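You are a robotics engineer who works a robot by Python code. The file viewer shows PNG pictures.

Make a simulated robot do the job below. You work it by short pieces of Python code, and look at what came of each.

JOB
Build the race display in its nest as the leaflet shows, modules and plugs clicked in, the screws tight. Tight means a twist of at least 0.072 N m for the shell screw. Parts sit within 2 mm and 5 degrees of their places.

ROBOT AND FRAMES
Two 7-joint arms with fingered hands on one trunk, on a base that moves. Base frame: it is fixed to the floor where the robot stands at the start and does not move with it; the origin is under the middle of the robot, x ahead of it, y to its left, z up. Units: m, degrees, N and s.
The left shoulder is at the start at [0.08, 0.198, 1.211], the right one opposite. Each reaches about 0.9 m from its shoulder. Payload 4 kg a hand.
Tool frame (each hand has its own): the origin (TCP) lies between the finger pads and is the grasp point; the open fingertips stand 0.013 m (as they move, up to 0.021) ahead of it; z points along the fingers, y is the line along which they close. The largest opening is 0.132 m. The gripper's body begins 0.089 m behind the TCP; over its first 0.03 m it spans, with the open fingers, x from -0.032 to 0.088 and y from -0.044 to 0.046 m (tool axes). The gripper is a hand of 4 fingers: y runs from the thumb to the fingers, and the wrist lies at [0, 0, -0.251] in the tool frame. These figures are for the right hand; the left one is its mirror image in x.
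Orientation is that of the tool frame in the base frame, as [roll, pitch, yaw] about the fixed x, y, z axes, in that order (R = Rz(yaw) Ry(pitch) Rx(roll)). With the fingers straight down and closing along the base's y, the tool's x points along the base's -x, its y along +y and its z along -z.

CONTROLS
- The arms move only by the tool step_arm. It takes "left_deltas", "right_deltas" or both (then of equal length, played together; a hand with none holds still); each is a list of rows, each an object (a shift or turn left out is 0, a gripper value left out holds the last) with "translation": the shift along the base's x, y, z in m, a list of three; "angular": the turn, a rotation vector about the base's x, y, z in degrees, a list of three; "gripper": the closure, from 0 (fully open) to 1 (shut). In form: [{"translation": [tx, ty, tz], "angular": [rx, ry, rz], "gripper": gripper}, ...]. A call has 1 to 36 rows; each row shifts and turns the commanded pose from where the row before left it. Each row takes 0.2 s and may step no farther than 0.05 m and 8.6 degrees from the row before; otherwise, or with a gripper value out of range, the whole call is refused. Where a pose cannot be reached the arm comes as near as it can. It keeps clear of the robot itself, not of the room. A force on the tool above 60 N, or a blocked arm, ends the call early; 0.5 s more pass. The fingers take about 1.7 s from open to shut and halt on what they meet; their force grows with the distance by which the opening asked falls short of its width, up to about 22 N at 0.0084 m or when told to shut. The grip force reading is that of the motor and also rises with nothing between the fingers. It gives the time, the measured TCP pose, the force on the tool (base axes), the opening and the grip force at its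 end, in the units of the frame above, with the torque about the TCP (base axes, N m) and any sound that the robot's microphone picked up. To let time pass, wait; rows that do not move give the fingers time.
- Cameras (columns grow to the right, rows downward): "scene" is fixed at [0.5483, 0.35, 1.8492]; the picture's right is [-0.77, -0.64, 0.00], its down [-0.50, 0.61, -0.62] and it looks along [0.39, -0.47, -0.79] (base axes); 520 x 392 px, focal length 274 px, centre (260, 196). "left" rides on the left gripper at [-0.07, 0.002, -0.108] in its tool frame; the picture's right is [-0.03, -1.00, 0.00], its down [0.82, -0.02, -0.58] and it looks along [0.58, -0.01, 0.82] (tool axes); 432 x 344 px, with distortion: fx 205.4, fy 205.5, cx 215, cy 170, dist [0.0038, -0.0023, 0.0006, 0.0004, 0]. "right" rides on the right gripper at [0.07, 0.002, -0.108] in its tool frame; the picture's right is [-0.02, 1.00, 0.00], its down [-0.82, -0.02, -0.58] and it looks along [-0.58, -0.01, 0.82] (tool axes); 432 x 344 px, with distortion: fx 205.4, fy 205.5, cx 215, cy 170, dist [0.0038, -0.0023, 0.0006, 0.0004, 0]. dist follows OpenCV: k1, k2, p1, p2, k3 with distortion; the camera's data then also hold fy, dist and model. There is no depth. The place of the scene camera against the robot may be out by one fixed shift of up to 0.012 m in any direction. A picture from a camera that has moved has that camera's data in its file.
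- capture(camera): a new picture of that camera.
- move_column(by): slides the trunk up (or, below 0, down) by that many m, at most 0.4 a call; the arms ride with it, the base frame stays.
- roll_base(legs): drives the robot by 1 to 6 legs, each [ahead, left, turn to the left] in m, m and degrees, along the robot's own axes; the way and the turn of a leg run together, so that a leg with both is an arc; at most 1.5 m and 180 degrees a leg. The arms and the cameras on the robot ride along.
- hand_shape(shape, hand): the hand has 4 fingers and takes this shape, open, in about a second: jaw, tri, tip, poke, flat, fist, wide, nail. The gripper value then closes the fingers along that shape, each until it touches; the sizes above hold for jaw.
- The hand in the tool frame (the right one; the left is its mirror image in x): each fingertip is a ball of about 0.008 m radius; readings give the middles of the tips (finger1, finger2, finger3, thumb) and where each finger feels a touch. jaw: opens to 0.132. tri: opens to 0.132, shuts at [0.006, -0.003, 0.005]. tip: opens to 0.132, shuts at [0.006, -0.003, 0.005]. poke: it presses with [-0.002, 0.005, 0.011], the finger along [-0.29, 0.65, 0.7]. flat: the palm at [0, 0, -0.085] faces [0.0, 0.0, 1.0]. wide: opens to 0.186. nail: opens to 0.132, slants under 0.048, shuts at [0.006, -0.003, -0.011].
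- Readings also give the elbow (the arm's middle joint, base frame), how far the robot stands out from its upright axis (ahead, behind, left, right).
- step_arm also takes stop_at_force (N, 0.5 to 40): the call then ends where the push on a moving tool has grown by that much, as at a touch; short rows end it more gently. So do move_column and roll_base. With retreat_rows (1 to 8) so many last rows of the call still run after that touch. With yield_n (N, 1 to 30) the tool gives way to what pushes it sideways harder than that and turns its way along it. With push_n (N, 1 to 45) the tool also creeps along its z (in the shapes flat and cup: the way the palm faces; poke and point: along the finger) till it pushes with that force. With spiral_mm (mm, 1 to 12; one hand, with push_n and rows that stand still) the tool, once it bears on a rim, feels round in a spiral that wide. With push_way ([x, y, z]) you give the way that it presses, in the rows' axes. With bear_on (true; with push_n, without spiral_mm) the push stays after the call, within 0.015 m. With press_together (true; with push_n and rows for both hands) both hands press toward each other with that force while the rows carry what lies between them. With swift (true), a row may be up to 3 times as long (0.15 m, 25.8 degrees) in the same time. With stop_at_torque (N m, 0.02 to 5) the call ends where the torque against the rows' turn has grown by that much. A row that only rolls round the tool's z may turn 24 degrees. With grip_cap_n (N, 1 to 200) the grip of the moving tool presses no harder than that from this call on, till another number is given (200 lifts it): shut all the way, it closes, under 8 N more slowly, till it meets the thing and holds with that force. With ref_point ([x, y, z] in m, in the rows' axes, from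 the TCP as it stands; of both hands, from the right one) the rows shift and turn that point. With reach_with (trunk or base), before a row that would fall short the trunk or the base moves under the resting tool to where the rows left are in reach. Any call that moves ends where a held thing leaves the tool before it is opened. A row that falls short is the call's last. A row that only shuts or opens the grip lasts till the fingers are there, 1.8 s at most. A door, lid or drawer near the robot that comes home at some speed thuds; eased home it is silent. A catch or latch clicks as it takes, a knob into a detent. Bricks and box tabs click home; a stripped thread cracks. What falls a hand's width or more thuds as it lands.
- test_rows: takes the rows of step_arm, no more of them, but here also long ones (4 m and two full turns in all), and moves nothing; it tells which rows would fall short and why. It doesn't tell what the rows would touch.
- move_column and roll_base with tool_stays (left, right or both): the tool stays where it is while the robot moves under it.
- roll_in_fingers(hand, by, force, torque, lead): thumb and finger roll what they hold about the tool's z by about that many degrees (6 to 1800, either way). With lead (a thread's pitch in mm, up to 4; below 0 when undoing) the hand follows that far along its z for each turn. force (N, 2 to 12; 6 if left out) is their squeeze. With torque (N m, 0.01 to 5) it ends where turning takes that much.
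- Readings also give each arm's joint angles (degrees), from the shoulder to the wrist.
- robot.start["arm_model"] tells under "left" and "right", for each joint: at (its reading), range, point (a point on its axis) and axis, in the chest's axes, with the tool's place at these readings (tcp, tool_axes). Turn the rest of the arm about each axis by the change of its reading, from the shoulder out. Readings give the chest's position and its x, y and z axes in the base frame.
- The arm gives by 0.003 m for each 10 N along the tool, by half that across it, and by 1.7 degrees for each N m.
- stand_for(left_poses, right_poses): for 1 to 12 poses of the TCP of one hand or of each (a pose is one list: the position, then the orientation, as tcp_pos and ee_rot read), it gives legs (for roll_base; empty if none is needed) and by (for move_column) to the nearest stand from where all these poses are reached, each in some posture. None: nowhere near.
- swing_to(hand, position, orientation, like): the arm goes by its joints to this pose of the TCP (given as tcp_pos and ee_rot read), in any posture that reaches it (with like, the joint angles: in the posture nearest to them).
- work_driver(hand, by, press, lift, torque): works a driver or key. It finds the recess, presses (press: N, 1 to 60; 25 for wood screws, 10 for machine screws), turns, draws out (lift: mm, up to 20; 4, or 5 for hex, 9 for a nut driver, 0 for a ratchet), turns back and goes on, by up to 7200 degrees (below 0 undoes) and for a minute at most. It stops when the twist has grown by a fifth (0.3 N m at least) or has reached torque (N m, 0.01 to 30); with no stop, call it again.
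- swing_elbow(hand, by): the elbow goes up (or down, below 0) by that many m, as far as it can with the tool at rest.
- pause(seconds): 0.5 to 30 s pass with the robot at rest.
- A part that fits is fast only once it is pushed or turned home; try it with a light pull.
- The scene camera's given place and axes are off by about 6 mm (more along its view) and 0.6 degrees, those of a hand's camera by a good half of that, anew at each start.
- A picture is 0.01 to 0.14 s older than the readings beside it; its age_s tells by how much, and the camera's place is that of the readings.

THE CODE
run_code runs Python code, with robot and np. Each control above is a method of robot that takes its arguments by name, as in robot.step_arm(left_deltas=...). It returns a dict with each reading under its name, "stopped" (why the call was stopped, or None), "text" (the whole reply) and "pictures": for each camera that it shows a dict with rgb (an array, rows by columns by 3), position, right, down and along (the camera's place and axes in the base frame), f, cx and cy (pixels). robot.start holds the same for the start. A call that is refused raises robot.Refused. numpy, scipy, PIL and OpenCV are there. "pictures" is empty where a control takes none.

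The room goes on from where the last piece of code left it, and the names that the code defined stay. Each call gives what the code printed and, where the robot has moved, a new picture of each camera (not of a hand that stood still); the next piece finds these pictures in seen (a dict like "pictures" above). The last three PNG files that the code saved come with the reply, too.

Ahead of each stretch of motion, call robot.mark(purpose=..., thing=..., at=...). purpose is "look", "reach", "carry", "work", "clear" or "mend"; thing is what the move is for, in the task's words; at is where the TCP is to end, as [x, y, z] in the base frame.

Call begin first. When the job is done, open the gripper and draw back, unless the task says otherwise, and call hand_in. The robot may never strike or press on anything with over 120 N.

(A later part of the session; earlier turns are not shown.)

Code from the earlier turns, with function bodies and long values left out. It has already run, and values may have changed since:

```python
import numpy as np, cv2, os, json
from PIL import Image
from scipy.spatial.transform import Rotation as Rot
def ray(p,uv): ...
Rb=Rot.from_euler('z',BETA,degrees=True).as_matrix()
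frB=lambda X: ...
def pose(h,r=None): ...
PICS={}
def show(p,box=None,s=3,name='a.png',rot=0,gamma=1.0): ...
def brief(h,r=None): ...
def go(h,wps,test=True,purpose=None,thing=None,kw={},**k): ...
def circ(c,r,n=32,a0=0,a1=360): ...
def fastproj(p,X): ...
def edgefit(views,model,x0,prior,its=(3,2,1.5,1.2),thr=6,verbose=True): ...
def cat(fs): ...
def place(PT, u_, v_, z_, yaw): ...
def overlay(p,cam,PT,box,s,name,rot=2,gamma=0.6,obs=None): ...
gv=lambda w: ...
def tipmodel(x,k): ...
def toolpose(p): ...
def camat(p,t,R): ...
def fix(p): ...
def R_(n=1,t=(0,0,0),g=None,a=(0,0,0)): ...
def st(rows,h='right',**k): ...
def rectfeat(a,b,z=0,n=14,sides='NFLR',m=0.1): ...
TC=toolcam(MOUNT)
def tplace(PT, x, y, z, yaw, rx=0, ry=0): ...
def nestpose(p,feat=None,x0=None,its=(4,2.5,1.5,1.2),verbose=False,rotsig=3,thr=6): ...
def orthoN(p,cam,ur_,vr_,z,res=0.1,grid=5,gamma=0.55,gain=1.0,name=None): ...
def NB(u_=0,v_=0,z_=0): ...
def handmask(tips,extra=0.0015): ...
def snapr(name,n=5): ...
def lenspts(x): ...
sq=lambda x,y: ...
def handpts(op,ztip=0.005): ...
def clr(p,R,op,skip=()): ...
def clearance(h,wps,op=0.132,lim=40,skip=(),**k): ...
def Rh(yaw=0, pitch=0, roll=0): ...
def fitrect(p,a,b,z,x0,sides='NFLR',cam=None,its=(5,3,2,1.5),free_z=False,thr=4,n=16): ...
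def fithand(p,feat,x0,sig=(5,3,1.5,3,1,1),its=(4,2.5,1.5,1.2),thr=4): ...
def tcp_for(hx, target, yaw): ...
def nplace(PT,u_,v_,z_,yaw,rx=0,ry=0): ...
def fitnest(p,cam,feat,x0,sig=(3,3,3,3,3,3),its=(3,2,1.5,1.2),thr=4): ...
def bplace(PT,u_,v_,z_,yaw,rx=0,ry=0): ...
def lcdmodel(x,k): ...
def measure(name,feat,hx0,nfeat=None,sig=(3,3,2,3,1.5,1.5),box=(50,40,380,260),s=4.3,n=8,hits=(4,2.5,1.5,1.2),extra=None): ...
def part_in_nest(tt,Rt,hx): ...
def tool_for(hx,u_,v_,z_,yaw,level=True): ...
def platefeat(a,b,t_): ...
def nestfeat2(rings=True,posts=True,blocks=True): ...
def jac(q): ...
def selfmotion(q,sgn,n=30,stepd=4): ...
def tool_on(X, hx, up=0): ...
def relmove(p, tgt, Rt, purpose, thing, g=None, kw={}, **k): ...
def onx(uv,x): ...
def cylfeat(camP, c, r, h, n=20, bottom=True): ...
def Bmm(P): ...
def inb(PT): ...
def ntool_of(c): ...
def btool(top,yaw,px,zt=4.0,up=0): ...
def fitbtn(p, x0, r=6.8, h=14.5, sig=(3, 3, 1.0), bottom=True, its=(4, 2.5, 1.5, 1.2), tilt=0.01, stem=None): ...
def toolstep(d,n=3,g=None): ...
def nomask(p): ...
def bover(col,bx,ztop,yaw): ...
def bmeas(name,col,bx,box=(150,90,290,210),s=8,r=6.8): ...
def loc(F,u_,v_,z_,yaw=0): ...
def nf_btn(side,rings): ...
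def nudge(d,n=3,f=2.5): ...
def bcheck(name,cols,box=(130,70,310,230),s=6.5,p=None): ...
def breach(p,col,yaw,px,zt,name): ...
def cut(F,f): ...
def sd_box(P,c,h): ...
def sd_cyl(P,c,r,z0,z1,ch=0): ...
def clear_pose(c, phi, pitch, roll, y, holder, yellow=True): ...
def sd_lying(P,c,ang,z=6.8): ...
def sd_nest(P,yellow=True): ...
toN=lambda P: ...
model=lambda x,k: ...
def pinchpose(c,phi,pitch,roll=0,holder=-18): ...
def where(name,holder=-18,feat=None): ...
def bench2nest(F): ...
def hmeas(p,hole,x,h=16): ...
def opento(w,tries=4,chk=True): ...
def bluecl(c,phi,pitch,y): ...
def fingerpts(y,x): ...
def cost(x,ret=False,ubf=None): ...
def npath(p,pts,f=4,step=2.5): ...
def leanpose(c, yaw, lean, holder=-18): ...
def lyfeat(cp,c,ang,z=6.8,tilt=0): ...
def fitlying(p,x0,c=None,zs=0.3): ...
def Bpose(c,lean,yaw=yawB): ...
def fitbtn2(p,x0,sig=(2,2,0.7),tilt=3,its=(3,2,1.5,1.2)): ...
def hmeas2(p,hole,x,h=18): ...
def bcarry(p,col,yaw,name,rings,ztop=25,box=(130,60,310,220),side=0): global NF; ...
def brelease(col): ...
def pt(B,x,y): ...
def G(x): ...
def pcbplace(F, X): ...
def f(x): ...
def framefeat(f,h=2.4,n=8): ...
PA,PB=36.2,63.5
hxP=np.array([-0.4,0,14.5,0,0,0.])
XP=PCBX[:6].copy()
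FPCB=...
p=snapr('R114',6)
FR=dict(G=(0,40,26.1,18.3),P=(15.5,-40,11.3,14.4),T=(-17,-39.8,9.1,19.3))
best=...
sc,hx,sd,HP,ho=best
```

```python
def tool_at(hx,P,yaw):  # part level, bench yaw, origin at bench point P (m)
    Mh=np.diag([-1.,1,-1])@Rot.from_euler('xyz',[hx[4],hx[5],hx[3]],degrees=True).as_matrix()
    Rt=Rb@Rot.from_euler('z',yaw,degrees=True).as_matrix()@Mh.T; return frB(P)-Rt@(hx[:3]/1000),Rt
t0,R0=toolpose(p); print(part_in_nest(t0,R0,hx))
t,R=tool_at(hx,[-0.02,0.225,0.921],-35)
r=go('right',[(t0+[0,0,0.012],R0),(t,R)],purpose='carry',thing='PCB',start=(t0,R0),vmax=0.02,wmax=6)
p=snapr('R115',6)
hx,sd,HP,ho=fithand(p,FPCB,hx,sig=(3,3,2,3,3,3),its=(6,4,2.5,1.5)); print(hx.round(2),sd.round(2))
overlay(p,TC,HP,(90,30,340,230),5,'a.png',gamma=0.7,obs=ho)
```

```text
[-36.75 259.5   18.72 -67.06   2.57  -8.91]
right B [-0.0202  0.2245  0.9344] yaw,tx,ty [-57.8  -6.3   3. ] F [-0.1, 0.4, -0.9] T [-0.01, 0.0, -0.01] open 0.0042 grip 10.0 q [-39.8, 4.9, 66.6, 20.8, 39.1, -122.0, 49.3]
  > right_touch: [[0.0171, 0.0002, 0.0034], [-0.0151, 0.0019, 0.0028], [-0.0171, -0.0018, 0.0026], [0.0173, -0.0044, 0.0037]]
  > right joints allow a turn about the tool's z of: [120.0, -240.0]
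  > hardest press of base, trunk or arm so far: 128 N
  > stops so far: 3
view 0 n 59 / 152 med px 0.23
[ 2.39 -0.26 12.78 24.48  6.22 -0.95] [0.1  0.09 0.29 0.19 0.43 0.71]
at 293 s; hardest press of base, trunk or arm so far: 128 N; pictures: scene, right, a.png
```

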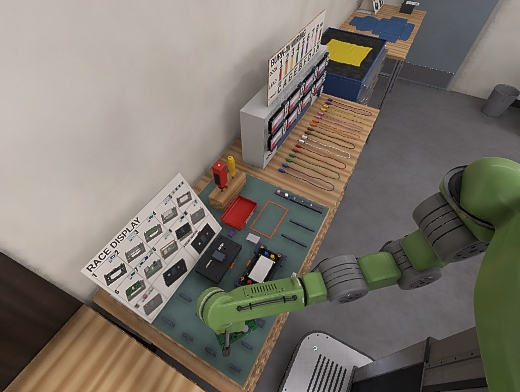

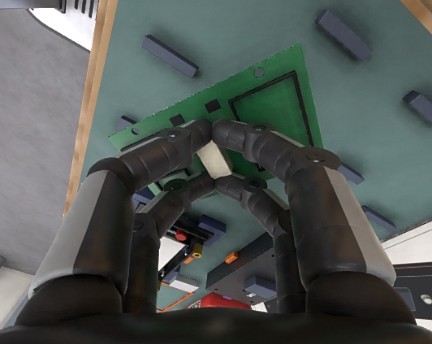

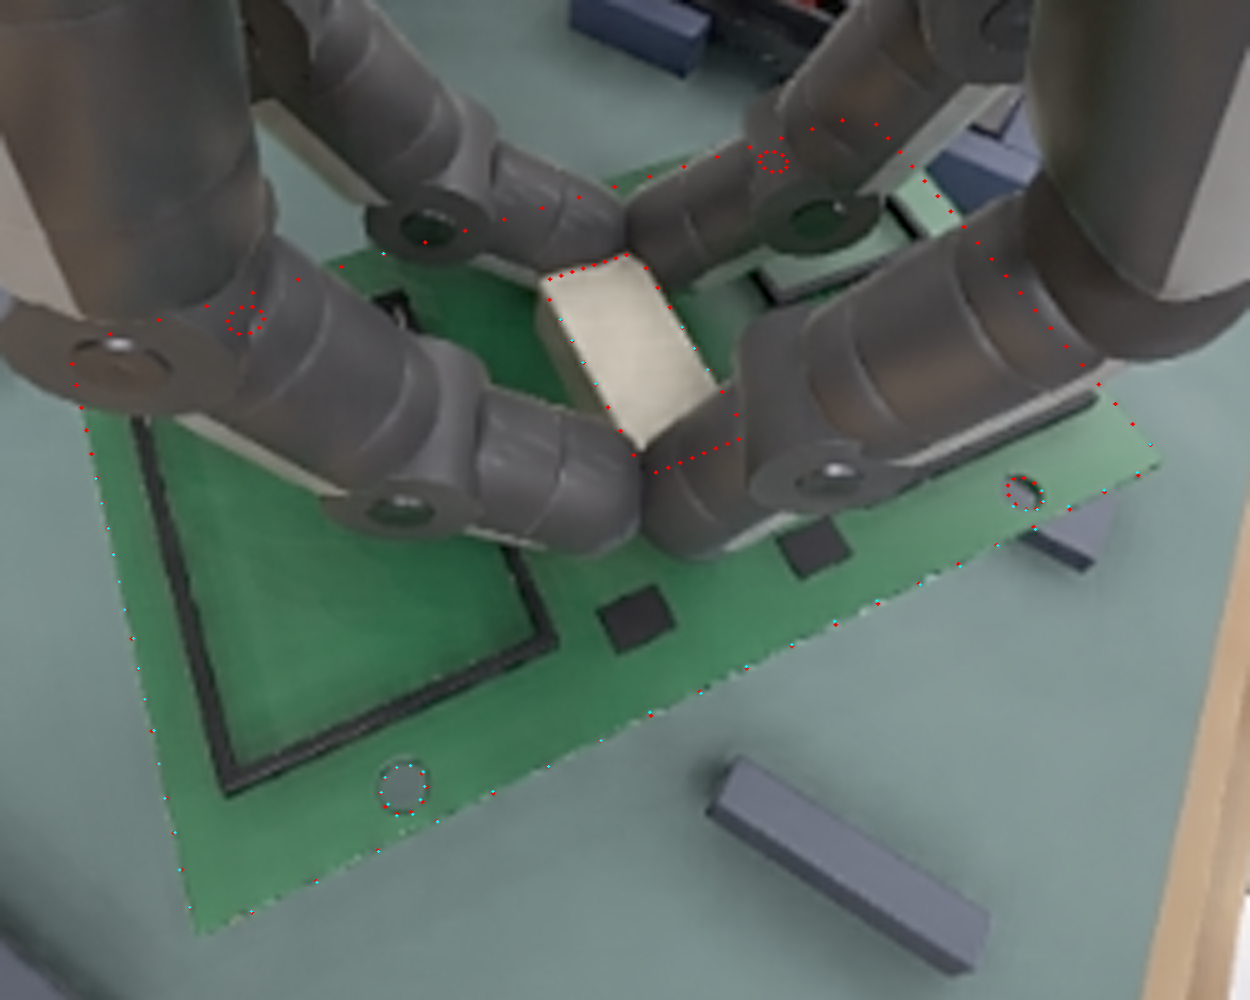

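```python
t0,R0=toolpose(p)
t,R=tool_for(hx,0,0,41,0); t1,R1=tool_at(hx,[0.0,0.09,0.925],-3)
r=go('right',[(t1,R1),(t+[0,0,0.005],R),(t,R)],purpose='carry',thing='PCB',start=(t0,R0),vmax=0.03,wmax=6)
NFP=nestfeat2(rings=False)
p=measure('R116',FPCB,hx,NFP,box=(40,10,400,260),s=3.6,sig=(3,3,2,3,3,3),hits=(5,3,2,1.5))
```

```text
right B [0.0056 0.0043 0.9314] yaw,tx,ty [-25.2  -5.8   1.2] F [0.1, -0.6, -0.3] T [0.0, 0.02, 0.01] open 0.0042 grip 10.4 q [-13.3, -21.0, 75.9, 43.8, 39.0, -126.2, -7.8]
  > right_touch: [[0.017, -0.0004, 0.0029], [-0.0153, 0.0026, 0.0025], [-0.0173, -0.0004, 0.0035], [0.0165, -0.0039, 0.0039]]
  > right joints allow a turn about the tool's z of: [180.0, -180.0]
  > hardest press of base, trunk or arm so far: 128 N
  > stops so far: 3
view 0 n 57 / 152 med px 0.18
in hand [ 2.4758 -0.1293 12.4967 24.861   6.5134 -1.1248] [0.0941 0.0904 0.3801 0.213  0.5567 0.8965]
view 0 n 76 / 192 med px 0.27
cam corr [-1.7386 -1.4652  0.168 ] [ 3.2986 -0.3337  3.9178] [0.359  0.3368 0.2479 1.9312 2.7003 1.0235]
part in nest [-1.29 -1.36 41.59  0.22  0.86 -0.01]
at 296 s; hardest press of base, trunk or arm so far: 128 N; pictures: scene, right, a.png
```

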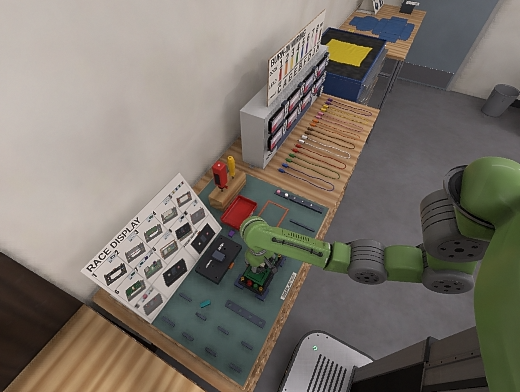

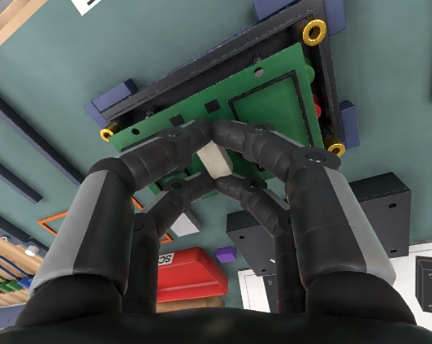

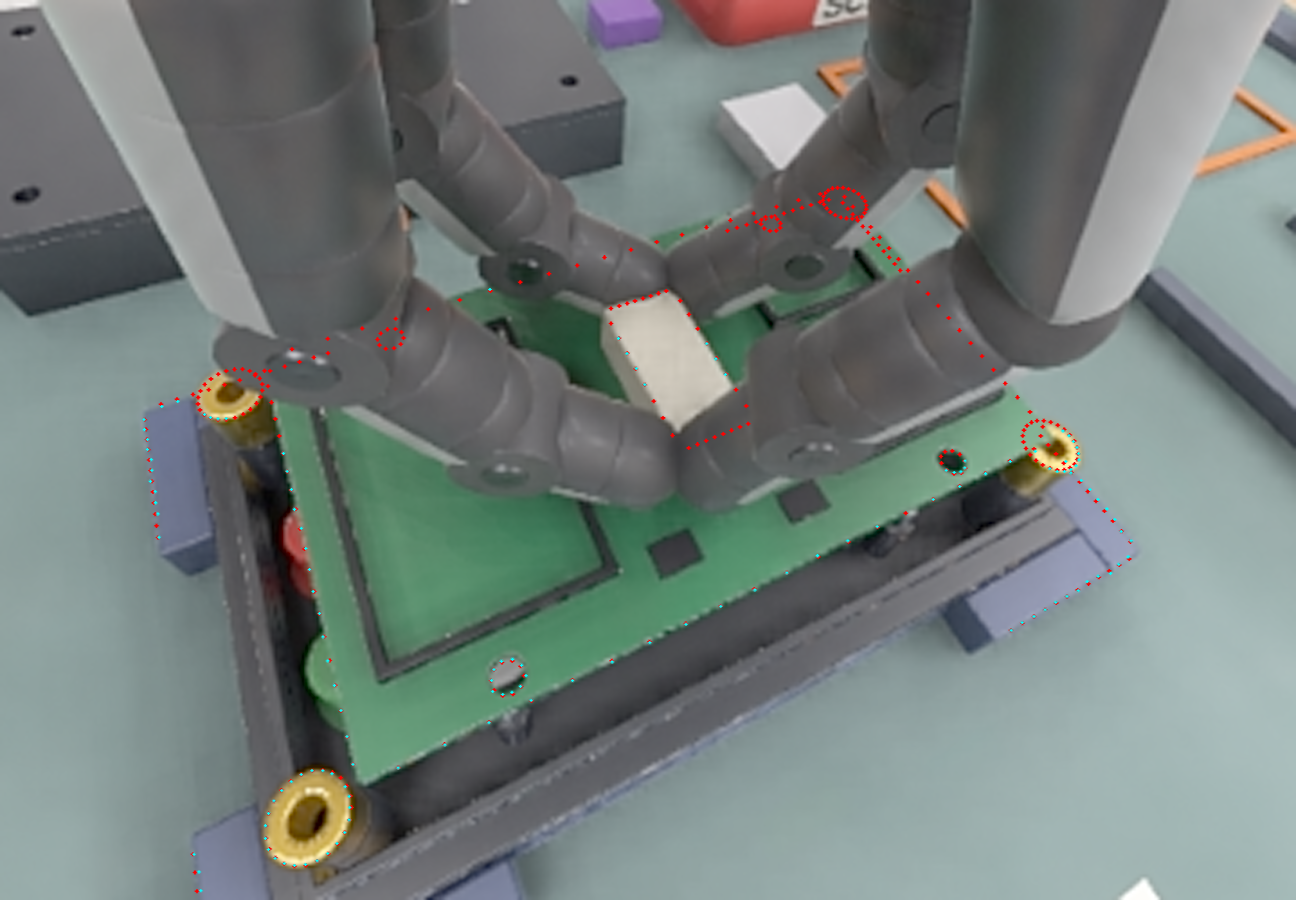

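```python
ref=[float(v) for v in p['ntool'][1]@(p['hx'][:3]/1000)]
r=st(R_(1,(0.0008,0.0008,-0.002),a=(-0.3,0,-0.1))+R_(1,(0.0004,0.0004,-0.003),a=(-0.3,0,-0.1))+R_(2,(0,0,-0.005)),ref_point=ref,stop_at_force=3)
p=measure('R117',FPCB,p['hx'],NFP,box=(40,0,400,250),s=3.6,sig=(2,2,1,2,2,2),hits=(3,2,1.5))
```

```text
right B [0.0072 0.005  0.916 ] yaw,tx,ty [-25.4  -6.4   1. ] F [0.3, -0.6, -0.7] T [0.02, 0.01, 0.02] open 0.0042 grip 10.4 q [-13.8, -19.4, 72.9, 43.4, 36.7, -123.2, -9.0]
  > right_touch: [[0.0173, 0.0, 0.0037], [-0.0157, 0.001, 0.0025], -, [0.0179, -0.004, 0.0036]]
  > right joints allow a turn about the tool's z of: [190.0, -170.0]
  > hardest press of base, trunk or arm so far: 128 N
  > stops so far: 3
  tips [[0.0187, 0.0061, 0.0031], [-0.0181, 0.0058, 0.0033], [-0.0174, -0.0067, 0.0046], [0.0186, -0.0071, 0.0044]]
view 0 n 56 / 152 med px 0.14
in hand [ 2.3281 -0.0925 12.4903 24.838   6.435  -1.42  ] [0.0922 0.0919 0.3279 0.1805 0.5207 0.6814]
view 0 n 73 / 192 med px 0.28
cam corr [-0.778  -0.5443 -0.1315] [ 2.6369 -0.1335  4.5376] [0.3233 0.2962 0.2236 1.8811 2.8038 1.0262]
part in nest [ 1.29 -0.18 25.95  0.13  0.16 -0.5 ]
at 297 s; hardest press of base, trunk or arm so far: 128 N; pictures: scene, right, a.png
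```

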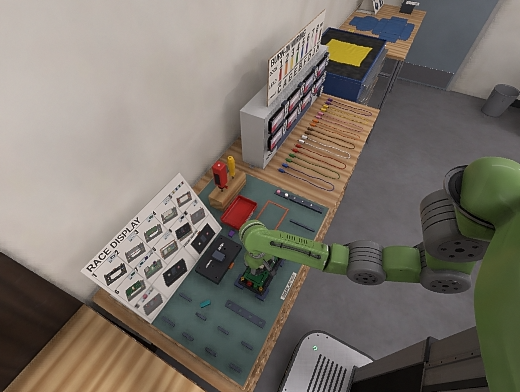

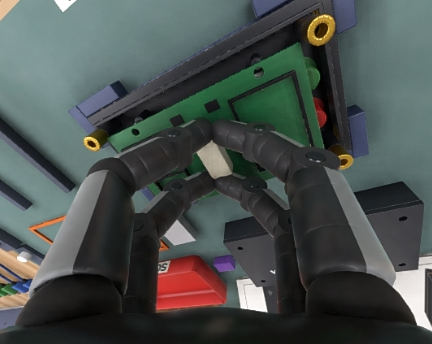

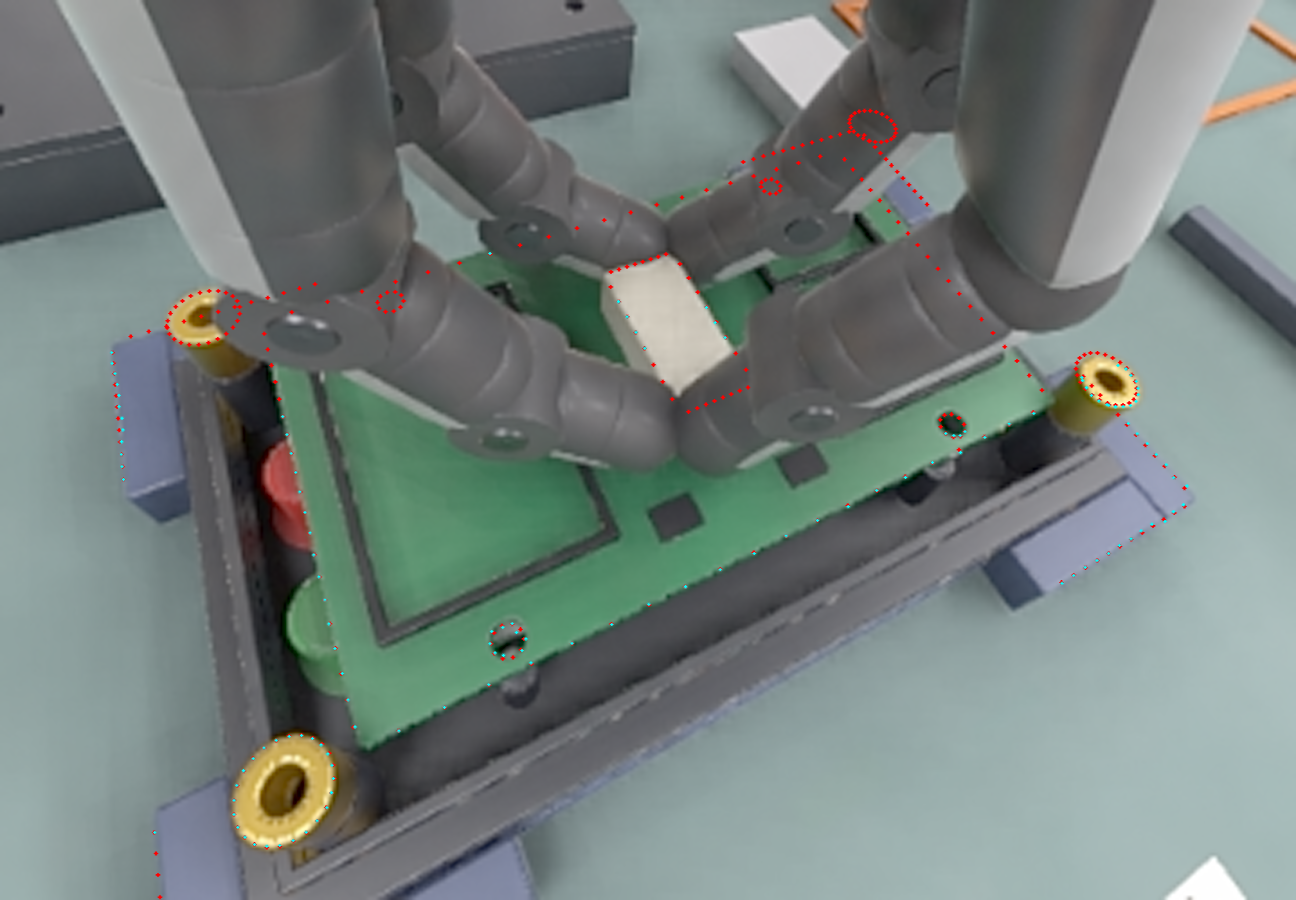

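```python
r=nudge([-0.8,0.0,-2.6],f=2)
p=measure('R118',FPCB,p['hx'],NFP,box=(90,0,350,180),s=5,sig=(2,2,1,2,2,2),hits=(3,2,1.5))
```

```text
right B [0.0058 0.0059 0.9131] yaw,tx,ty [-25.4  -6.3   0.9] F [0.1, 0.2, 0.1] T [-0.06, 0.0, 0.02] open 0.0042 grip 9.8 q [-13.8, -19.3, 71.4, 45.1, 36.9, -123.6, -8.8]
  > right_touch: [[0.0174, 0.0001, 0.0029], [-0.0166, 0.0019, 0.0033], -, [0.0176, -0.0044, 0.0038]]
  > right joints allow a turn about the tool's z of: [190.0, -170.0]
  > hardest press of base, trunk or arm so far: 128 N
  > stops so far: 3
  tips [[0.0187, 0.0061, 0.0031], [-0.0181, 0.0058, 0.0033], [-0.0174, -0.0067, 0.0046], [0.0186, -0.0071, 0.0044]]
view 0 n 53 / 152 med px 0.13
in hand [ 2.455  -0.2383 12.9922 25.2932  6.4913 -0.2992] [0.1201 0.1113 0.5187 0.2861 0.7491 1.2537]
view 0 n 74 / 192 med px 0.26
cam corr [-1.0539 -1.6308  1.2148] [ 2.989  -0.2294  5.543 ] [0.315  0.2779 0.2186 1.7719 2.808  1.065 ]
part in nest [-0.59 -0.26 22.95  0.51  0.34  0.63]
at 298 s; hardest press of base, trunk or arm so far: 128 N; pictures: scene, a.png
```

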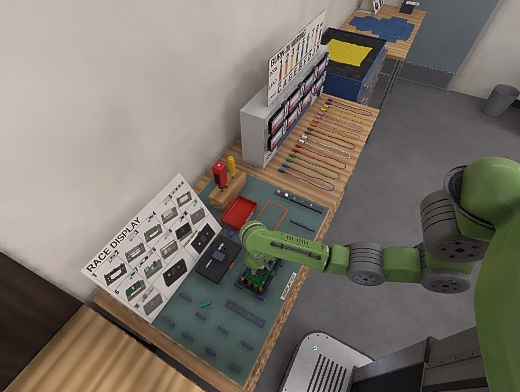

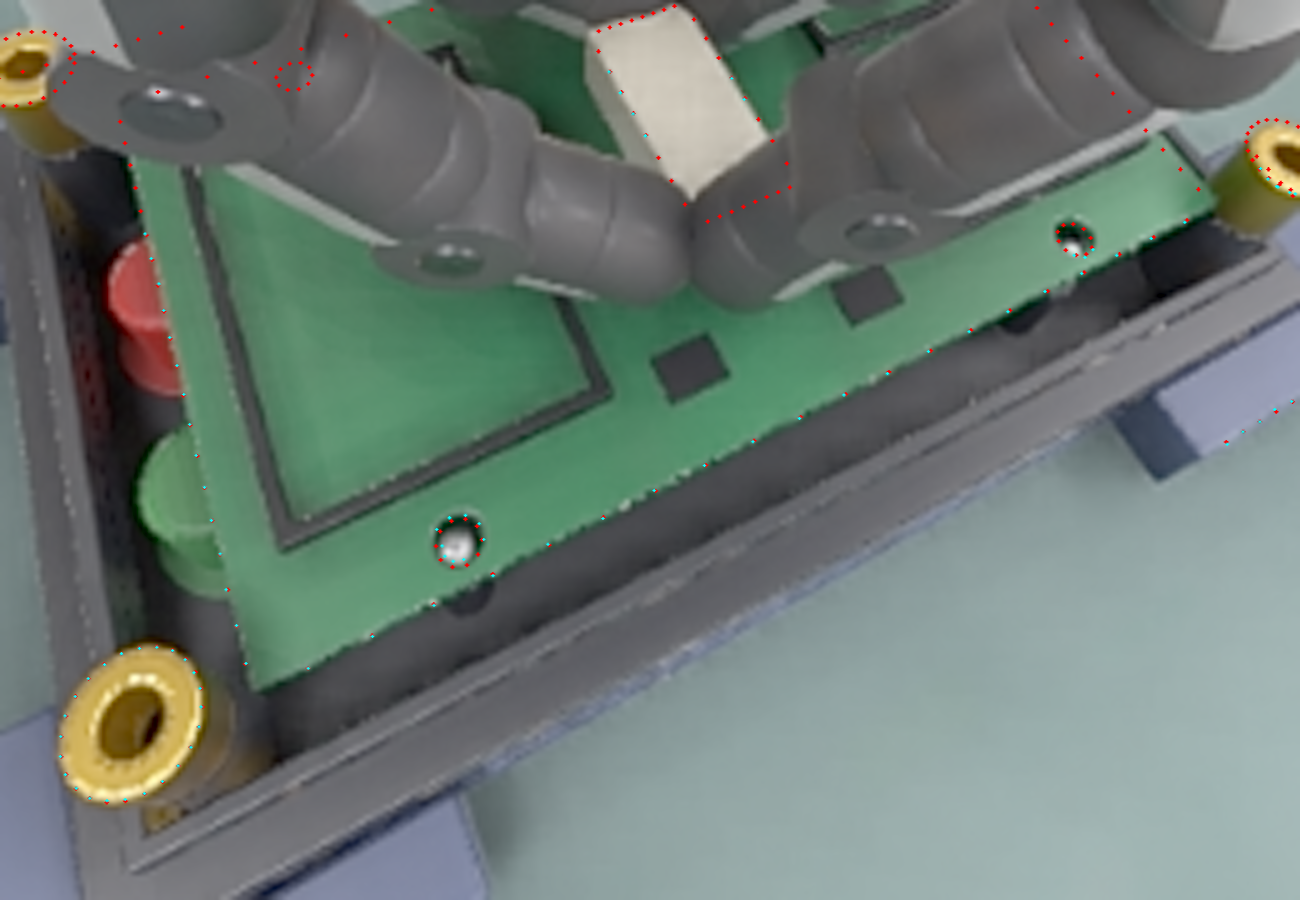

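```python
r=st(R_(6,(0.00002,0.00002,-0.0012)),stop_at_force=3)
p=measure('R119',FPCB,p['hx'],NFP,box=(90,0,350,180),s=5,sig=(2,2,1,2,2,2),hits=(3,2,1.5))
```

```text
right B [0.0061 0.0067 0.9094] yaw,tx,ty [-25.4  -6.4   0.9] F [-0.9, -0.6, 1.1] T [-0.01, 0.05, 0.0] open 0.0044 grip 10.2 q [-13.9, -19.0, 70.5, 45.0, 36.3, -122.6, -9.2]
  > right_touch: [[0.0168, 0.0002, 0.0029], [-0.0146, 0.0024, 0.0029], [-0.0178, 0.0005, 0.0041], [0.0187, -0.0048, 0.0051]]
  > right joints allow a turn about the tool's z of: [190.0, -170.0]
  > hardest press of base, trunk or arm so far: 128 N
  > stops so far: 3
  tips [[0.0187, 0.0061, 0.0031], [-0.0181, 0.0058, 0.0033], [-0.0174, -0.0067, 0.0046], [0.0186, -0.0071, 0.0044]]
view 0 n 53 / 152 med px 0.15
in hand [ 2.5736  0.0008 12.6363 24.8794  6.9849 -0.2336] [0.1129 0.0991 0.4629 0.288  0.6775 1.1864]
view 0 n 70 / 192 med px 0.19
cam corr [-1.2926 -1.7787 -0.8334] [3.1383 0.0108 5.0617] [0.2905 0.2683 0.2159 1.7359 2.7484 0.9398]
part in nest [-0.77  0.39 17.84  0.11  0.73  0.66]
at 299 s; hardest press of base, trunk or arm so far: 128 N; pictures: scene, right, a.png
```

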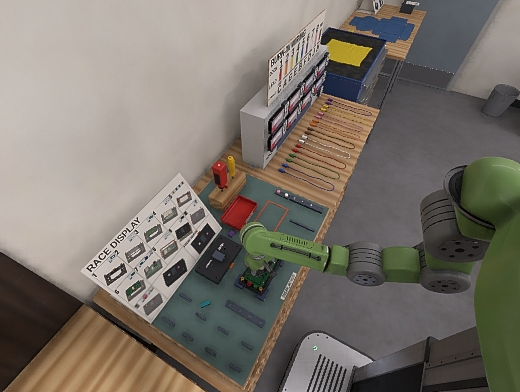

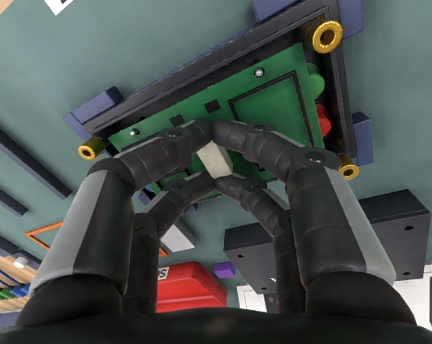

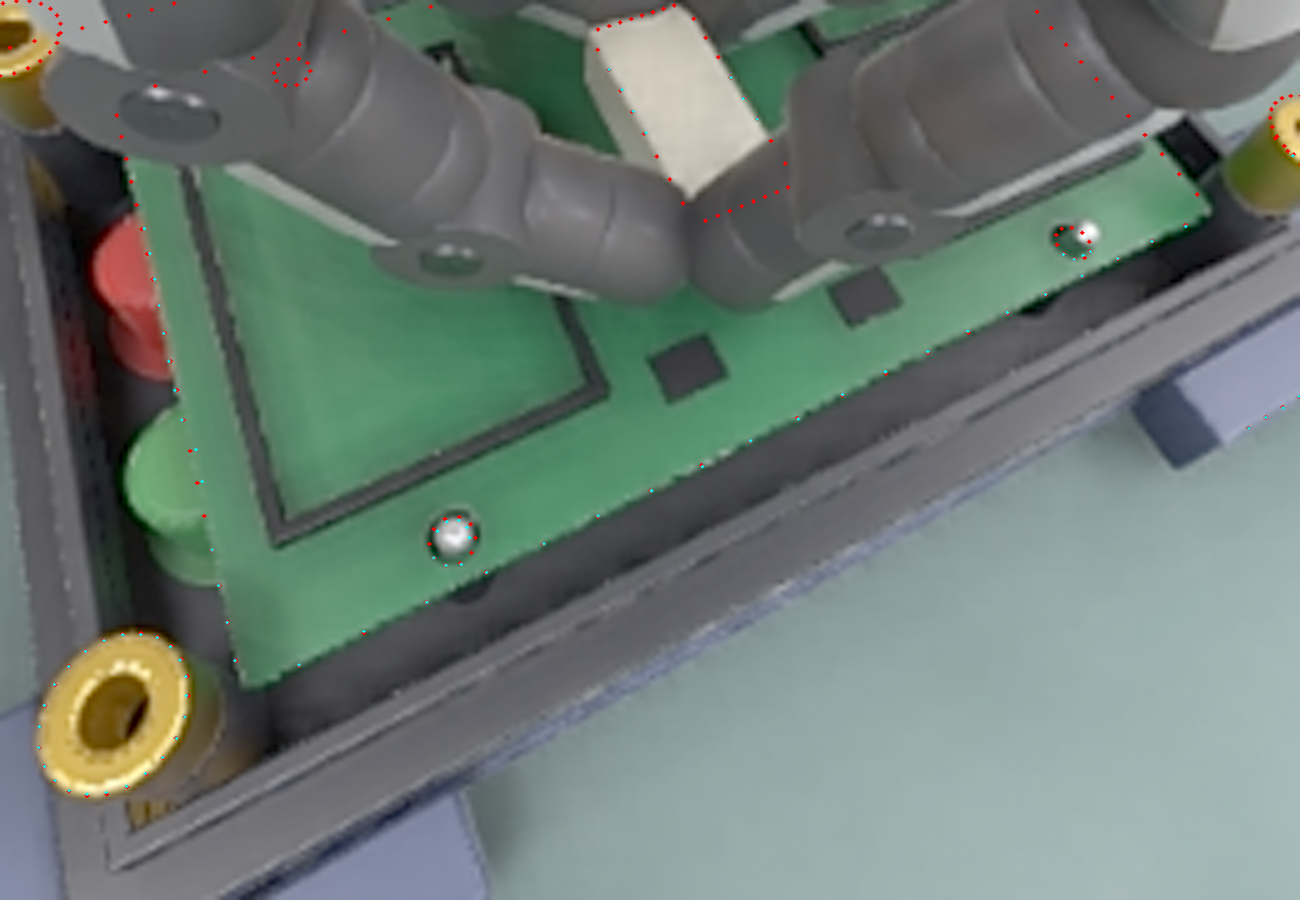

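```python
robot.mark(purpose='clear',thing='PCB',at=[float(x) for x in pose('right')[0]+[0,0,0.03]])
opento(0.022,tries=3)
p=snapr('R120',6); show(p,(90,30,340,230),5,'a.png',rot=2,gamma=0.7); brief('right')
```

```text
pairs open 17.4 20.2 touch [[0.0232, 0.0178, 0.0089], [-0.0138, 0.0167, 0.013], [-0.0141, -0.0173, 0.0138], None]
pairs open 19.9 26.6 touch [[0.0224, 0.019, 0.011], [-0.0138, 0.0201, 0.0156], None, None]
right B [0.0062 0.0025 0.9121] yaw,tx,ty [-24.9  -6.5   0.9] F [-0.8, -8.8, 13.2] T [0.14, 0.1, 0.16] open 0.0224 grip 0.1 q [-13.5, -18.8, 70.7, 44.9, 36.6, -123.2, -9.6]
at 302 s; hardest press of base, trunk or arm so far: 128 N; pictures: scene, right, a.png
```

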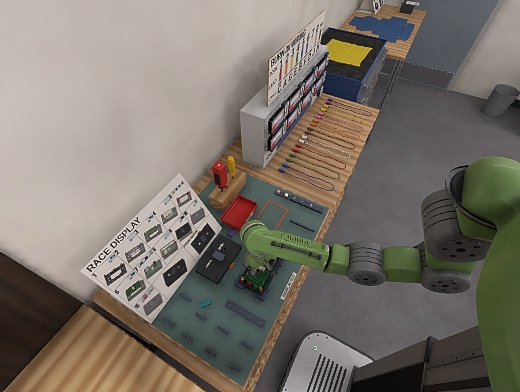

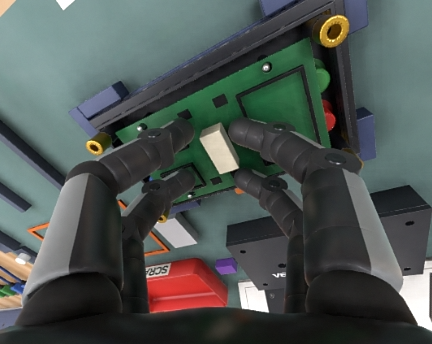

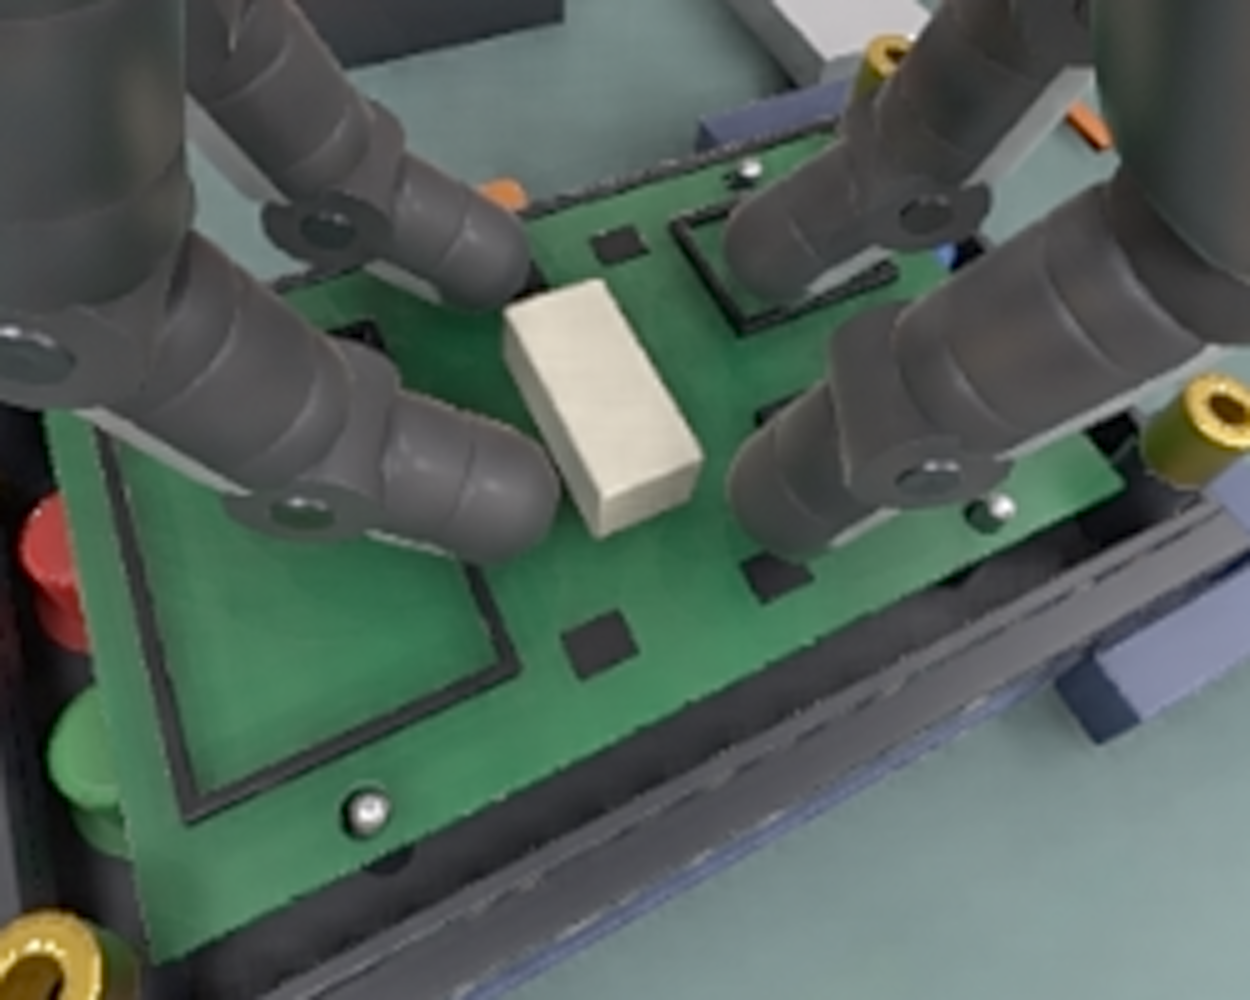

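```python
r=st(R_(1,(0,0,0.005))+R_(1,(0,0,0.012),a=(1.5,0,0))+R_(1,(0.005,0.01,0.014),a=(2.5,0,3),g=gv(0.03))+R_(1,(0.004,0.008,0.006),a=(2,0,3)))
p=snapr('R121',8)
c,xx,sd2,o,PT=nestpose(p,NFP,verbose=True); p['ncam']=c; p['ntool']=ntool_of(c)
FPCB3=cat([rectfeat(PA,PB,0,20,'FLRN',m=0.04),loc(rectfeat(15.0,6.9,0,8,'FLRN'),0,0,12)])
model=lambda x,k:nplace(FPCB3,*x); x0=np.array([0,0,17.8,0,0,0.])
x,sd,obs=edgefit([(p,lambda x:c)],model,x0,lambda x:(x-x0)/np.array([2,2,2,2,2,2]),its=(4,2.5,1.5),thr=5); print(x.round(2),sd.round(2))
overlay(p,c,cat([model(x,0),PT]),(70,10,340,220),4.8,'a.png',gamma=0.7)
show(PICS['R98'],(350,60,432,160),10,'b.png',rot=2,gamma=0.8)
show(PICS['R103'],(330,130,432,230),10,'c.png',rot=2,gamma=0.8)
```

```text
right B [0.0176 0.0241 0.9428] yaw,tx,ty [-19.2  -0.7   1. ] F [-0.4, -0.2, 0.4] T [0.02, -0.01, 0.0] open 0.0295 grip 0.0 q [-12.5, -18.2, 75.1, 44.0, 44.8, -127.3, -13.1]
  > right joints allow a turn about the tool's z of: [190.0, -180.0]
  > hardest press of base, trunk or arm so far: 128 N
  > stops so far: 3
  tips [[0.0179, 0.0231, 0.0045], [-0.0186, 0.0235, 0.0043], [-0.0182, -0.0227, 0.0056], [0.018, -0.0233, 0.0045]]
view 0 n 79 / 192 med px 0.38
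view 0 n 76 / 112 med px 0.16
[ 0.07  1.38 18.94  0.18 -0.06 -1.37] [0.1  0.11 0.26 0.16 0.34 0.46]
at 303 s; hardest press of base, trunk or arm so far: 128 N; pictures: scene, right, a.png, b.png, c.png
```

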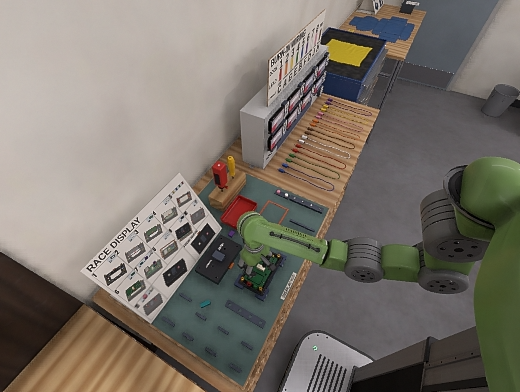

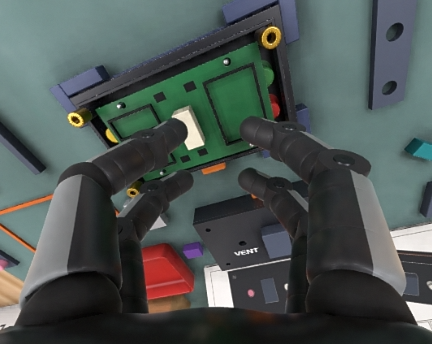

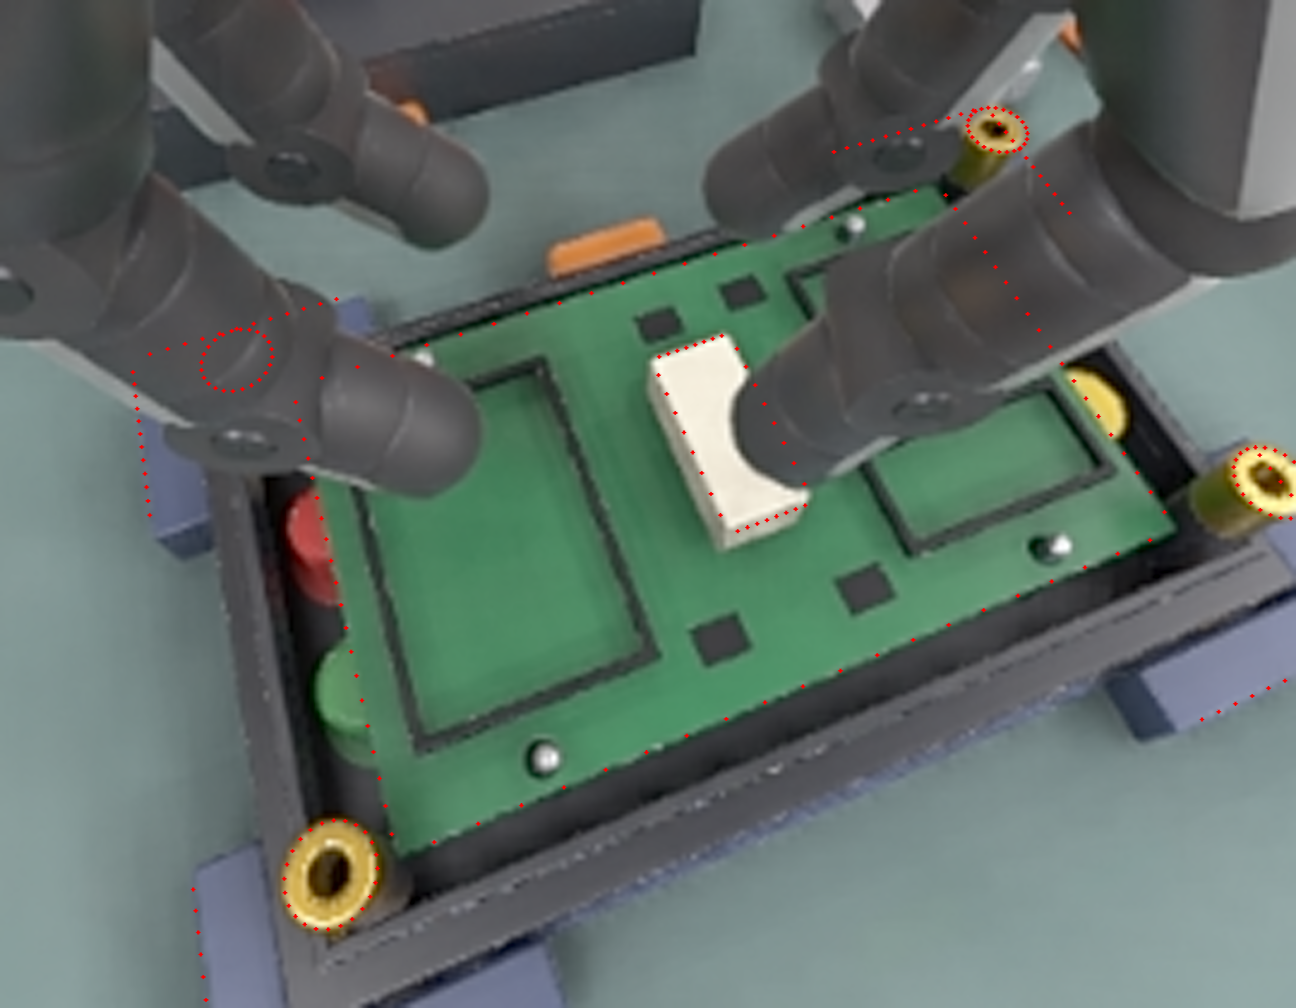

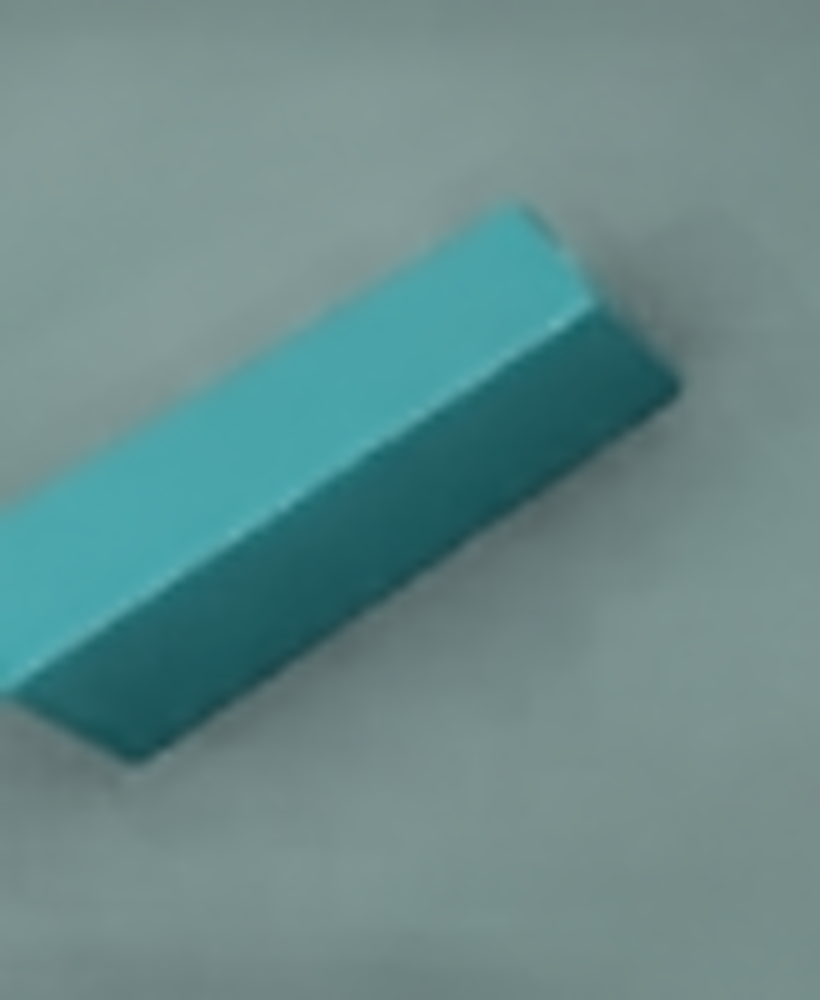

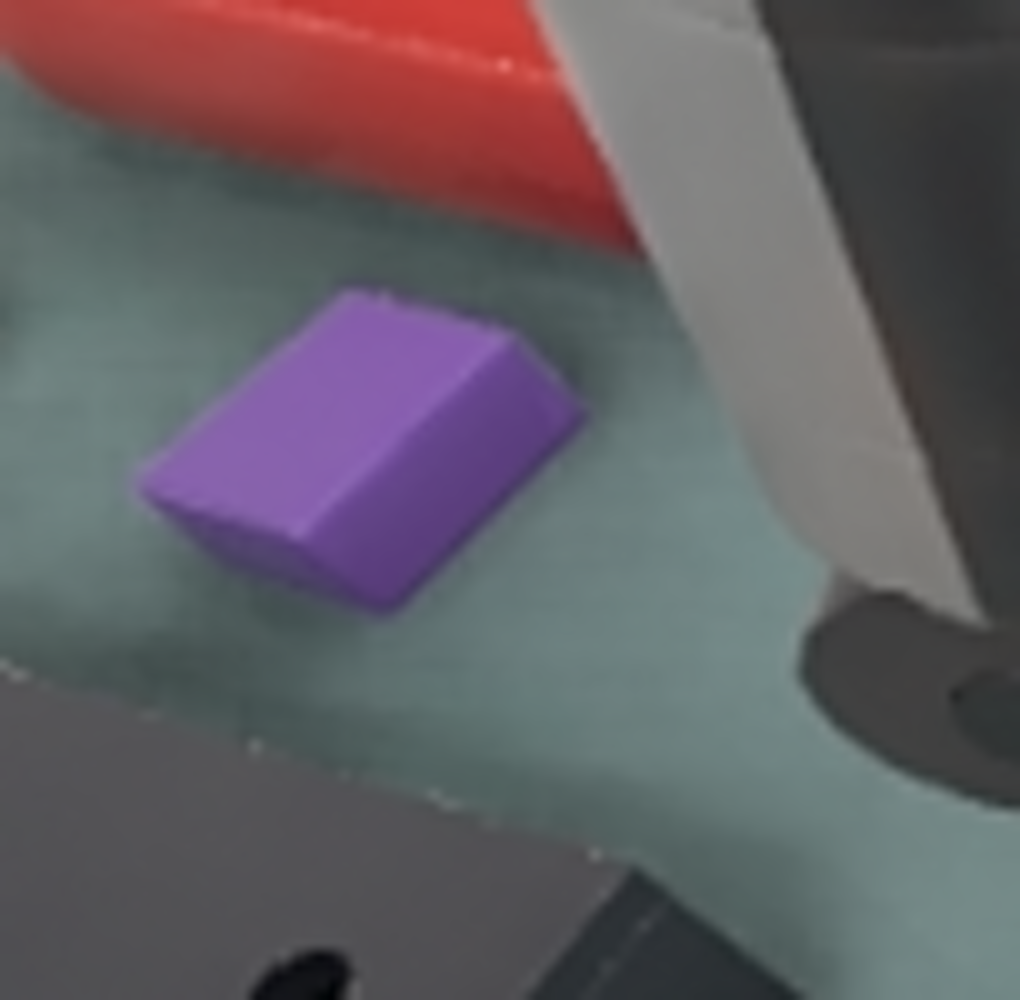

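```python
def boxfeat(cp,a,b,h,n=8,m=0.12):
    # box with top centre at the origin; cp camera in the box frame
    F=[rectfeat(a,b,0,n,'FLRN',m=m)]; vis={'F':cp[0]>a+3,'N':cp[0]<-a-3,'L':cp[1]>b+3,'R':cp[1]<-b-3}
    s=''.join(k for k in vis if vis[k])
    if s: F.append(rectfeat(a,b,-h,n,s,m=m))
    return cat(F)
def fitbox(names,x0,sig=(6,6,1,8,2,2,2),its=(6,4,2.5,1.5),zmat=869.7,out='a.png'):
    cams=[PICS[n].get('ncam') or fix(PICS[n]) for n in names]
    V=[(PICS[n],(lambda c:(lambda x:c))(c_)) for n,c_ in zip(names,cams)]
    x0=np.array(x0,float)
    def model(x,k):
        cp=Rot.from_euler('z',-x0[3],degrees=True).apply(Bmm(cams[k]['position'])-x0[:3])
        return place(boxfeat(cp,x[4],x[5],x[6]),x[0],x[1],x[2],x[3])
    x,sd,obs=edgefit(V,model,x0,lambda x:np.r_[(x-x0)/np.array(sig),(x[2]-x[6]-zmat)/0.3],its=its,thr=5,verbose=False); print(x.round(2),sd.round(2))
    ims=[]
    for k,n in enumerate(names):
        uv=fastproj(cams[k],model(x,k)[0]).mean(0).astype(int); uv=np.clip(uv,[45,45],[432-45,344-45])
        ims.append(overlay(PICS[n],cams[k],model(x,k),(uv[0]-45,uv[1]-45,uv[0]+45,uv[1]+45),4.5,None,gamma=0.8))
    Image.fromarray(np.hstack(ims)).save(out); return x
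def guess(n,uv,z): 
    c=PICS[n].get('ncam') or fix(PICS[n]); r_=ray(c,uv)[0]; return Bmm(c['position']+r_*(z-c['position'][2])/r_[2])
B=((350,60,432,160),10)
for q in[(515,202),(600,300),(0,695)]: print(guess('R98',pt(B,*q),0.8795).round(1))
B=((330,130,432,230),10)
for q in[(345,290),(513,332),(298,542),(137,487)]: print(guess('R103',pt(B,*q),0.8795).round(1))
for q in[(63,39),(153,62),(145,115),(62,96)]: print(guess('R76',q,0.878).round(1))
```

```text
[111.3 186.8 879.5]
[100.8 194.3 879.5]
[120.2 221.7 879.5]
[194.7 -84.9 879.5]
[176.8 -85.  879.5]
[176.6 -61.1 879.5]
[193.8 -61.9 879.5]
[ 120.7 -110.7  878. ]
[  70.5 -114.   878. ]
[ 71.5 -79.4 878. ]
[124.7 -76.4 878. ]
at 303 s; hardest press of base, trunk or arm so far: 128 N; pictures: none, as the robot has not moved
```

```python
MT_=fitbox(['R98','R102','R75','R64','R106'],[115.7,204.3,879.5,-35.3,6.5,16.8,9.8],out='a.png')
MP=fitbox(['R103','R96','R90','R104','R116'],[185.5,-73.2,879.5,0,8.8,11.8,9.8],out='b.png')
MG=fitbox(['R76','R80','R107','R111','R91'],[96,-95,877,2.5,24,16,7],out='c.png')
```

```text
[115.77 204.47 880.12 -34.63   6.83  16.95  10.81] [0.21 0.22 0.15 0.5  0.09 0.27 0.19]
[185.55 -74.11 879.22  -1.91   9.84  11.97   9.64] [0.28 0.12 0.22 0.89 0.13 0.13 0.23]
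[ 95.89 -96.22 880.25   0.86  23.62  15.88  10.65] [0.09 0.06 0.15 0.22 0.07 0.06 0.26]
at 303 s; hardest press of base, trunk or arm so far: 128 N; pictures: none, as the robot has not moved
```

```python
Image.fromarray(np.vstack([np.array(Image.open(n)) for n in('a.png','b.png','c.png')])).save('d.png')
```

```text
at 303 s; hardest press of base, trunk or arm so far: 128 N; pictures: none, as the robot has not moved
```

```python
MT_=fitbox(['R98','R102','R75','R64','R106'],MT_,its=(2.5,1.5),out='a.png'); A=np.array(Image.open('a.png'))
MP=fitbox(['R103','R96','R90','R104','R116'],MP,its=(2.5,1.5),out='a.png'); B_=np.array(Image.open('a.png'))
MG=fitbox(['R76','R80','R107','R111','R91'],MG,its=(2.5,1.5),out='a.png'); C_=np.array(Image.open('a.png'))
Image.fromarray(np.vstack([A,B_,C_])).resize((1620,972)).save('a.png')
```

```text
[115.74 204.46 880.15 -34.61   6.83  16.93  10.84] [0.21 0.22 0.15 0.5  0.09 0.27 0.19]
[185.6  -74.09 879.18  -1.6    9.86  11.93   9.6 ] [0.28 0.11 0.22 0.82 0.13 0.11 0.23]
[ 95.82 -96.25 880.44   0.87  23.58  15.85  10.87] [0.09 0.06 0.15 0.22 0.08 0.06 0.26]
at 303 s; hardest press of base, trunk or arm so far: 128 N; pictures: a.png
```

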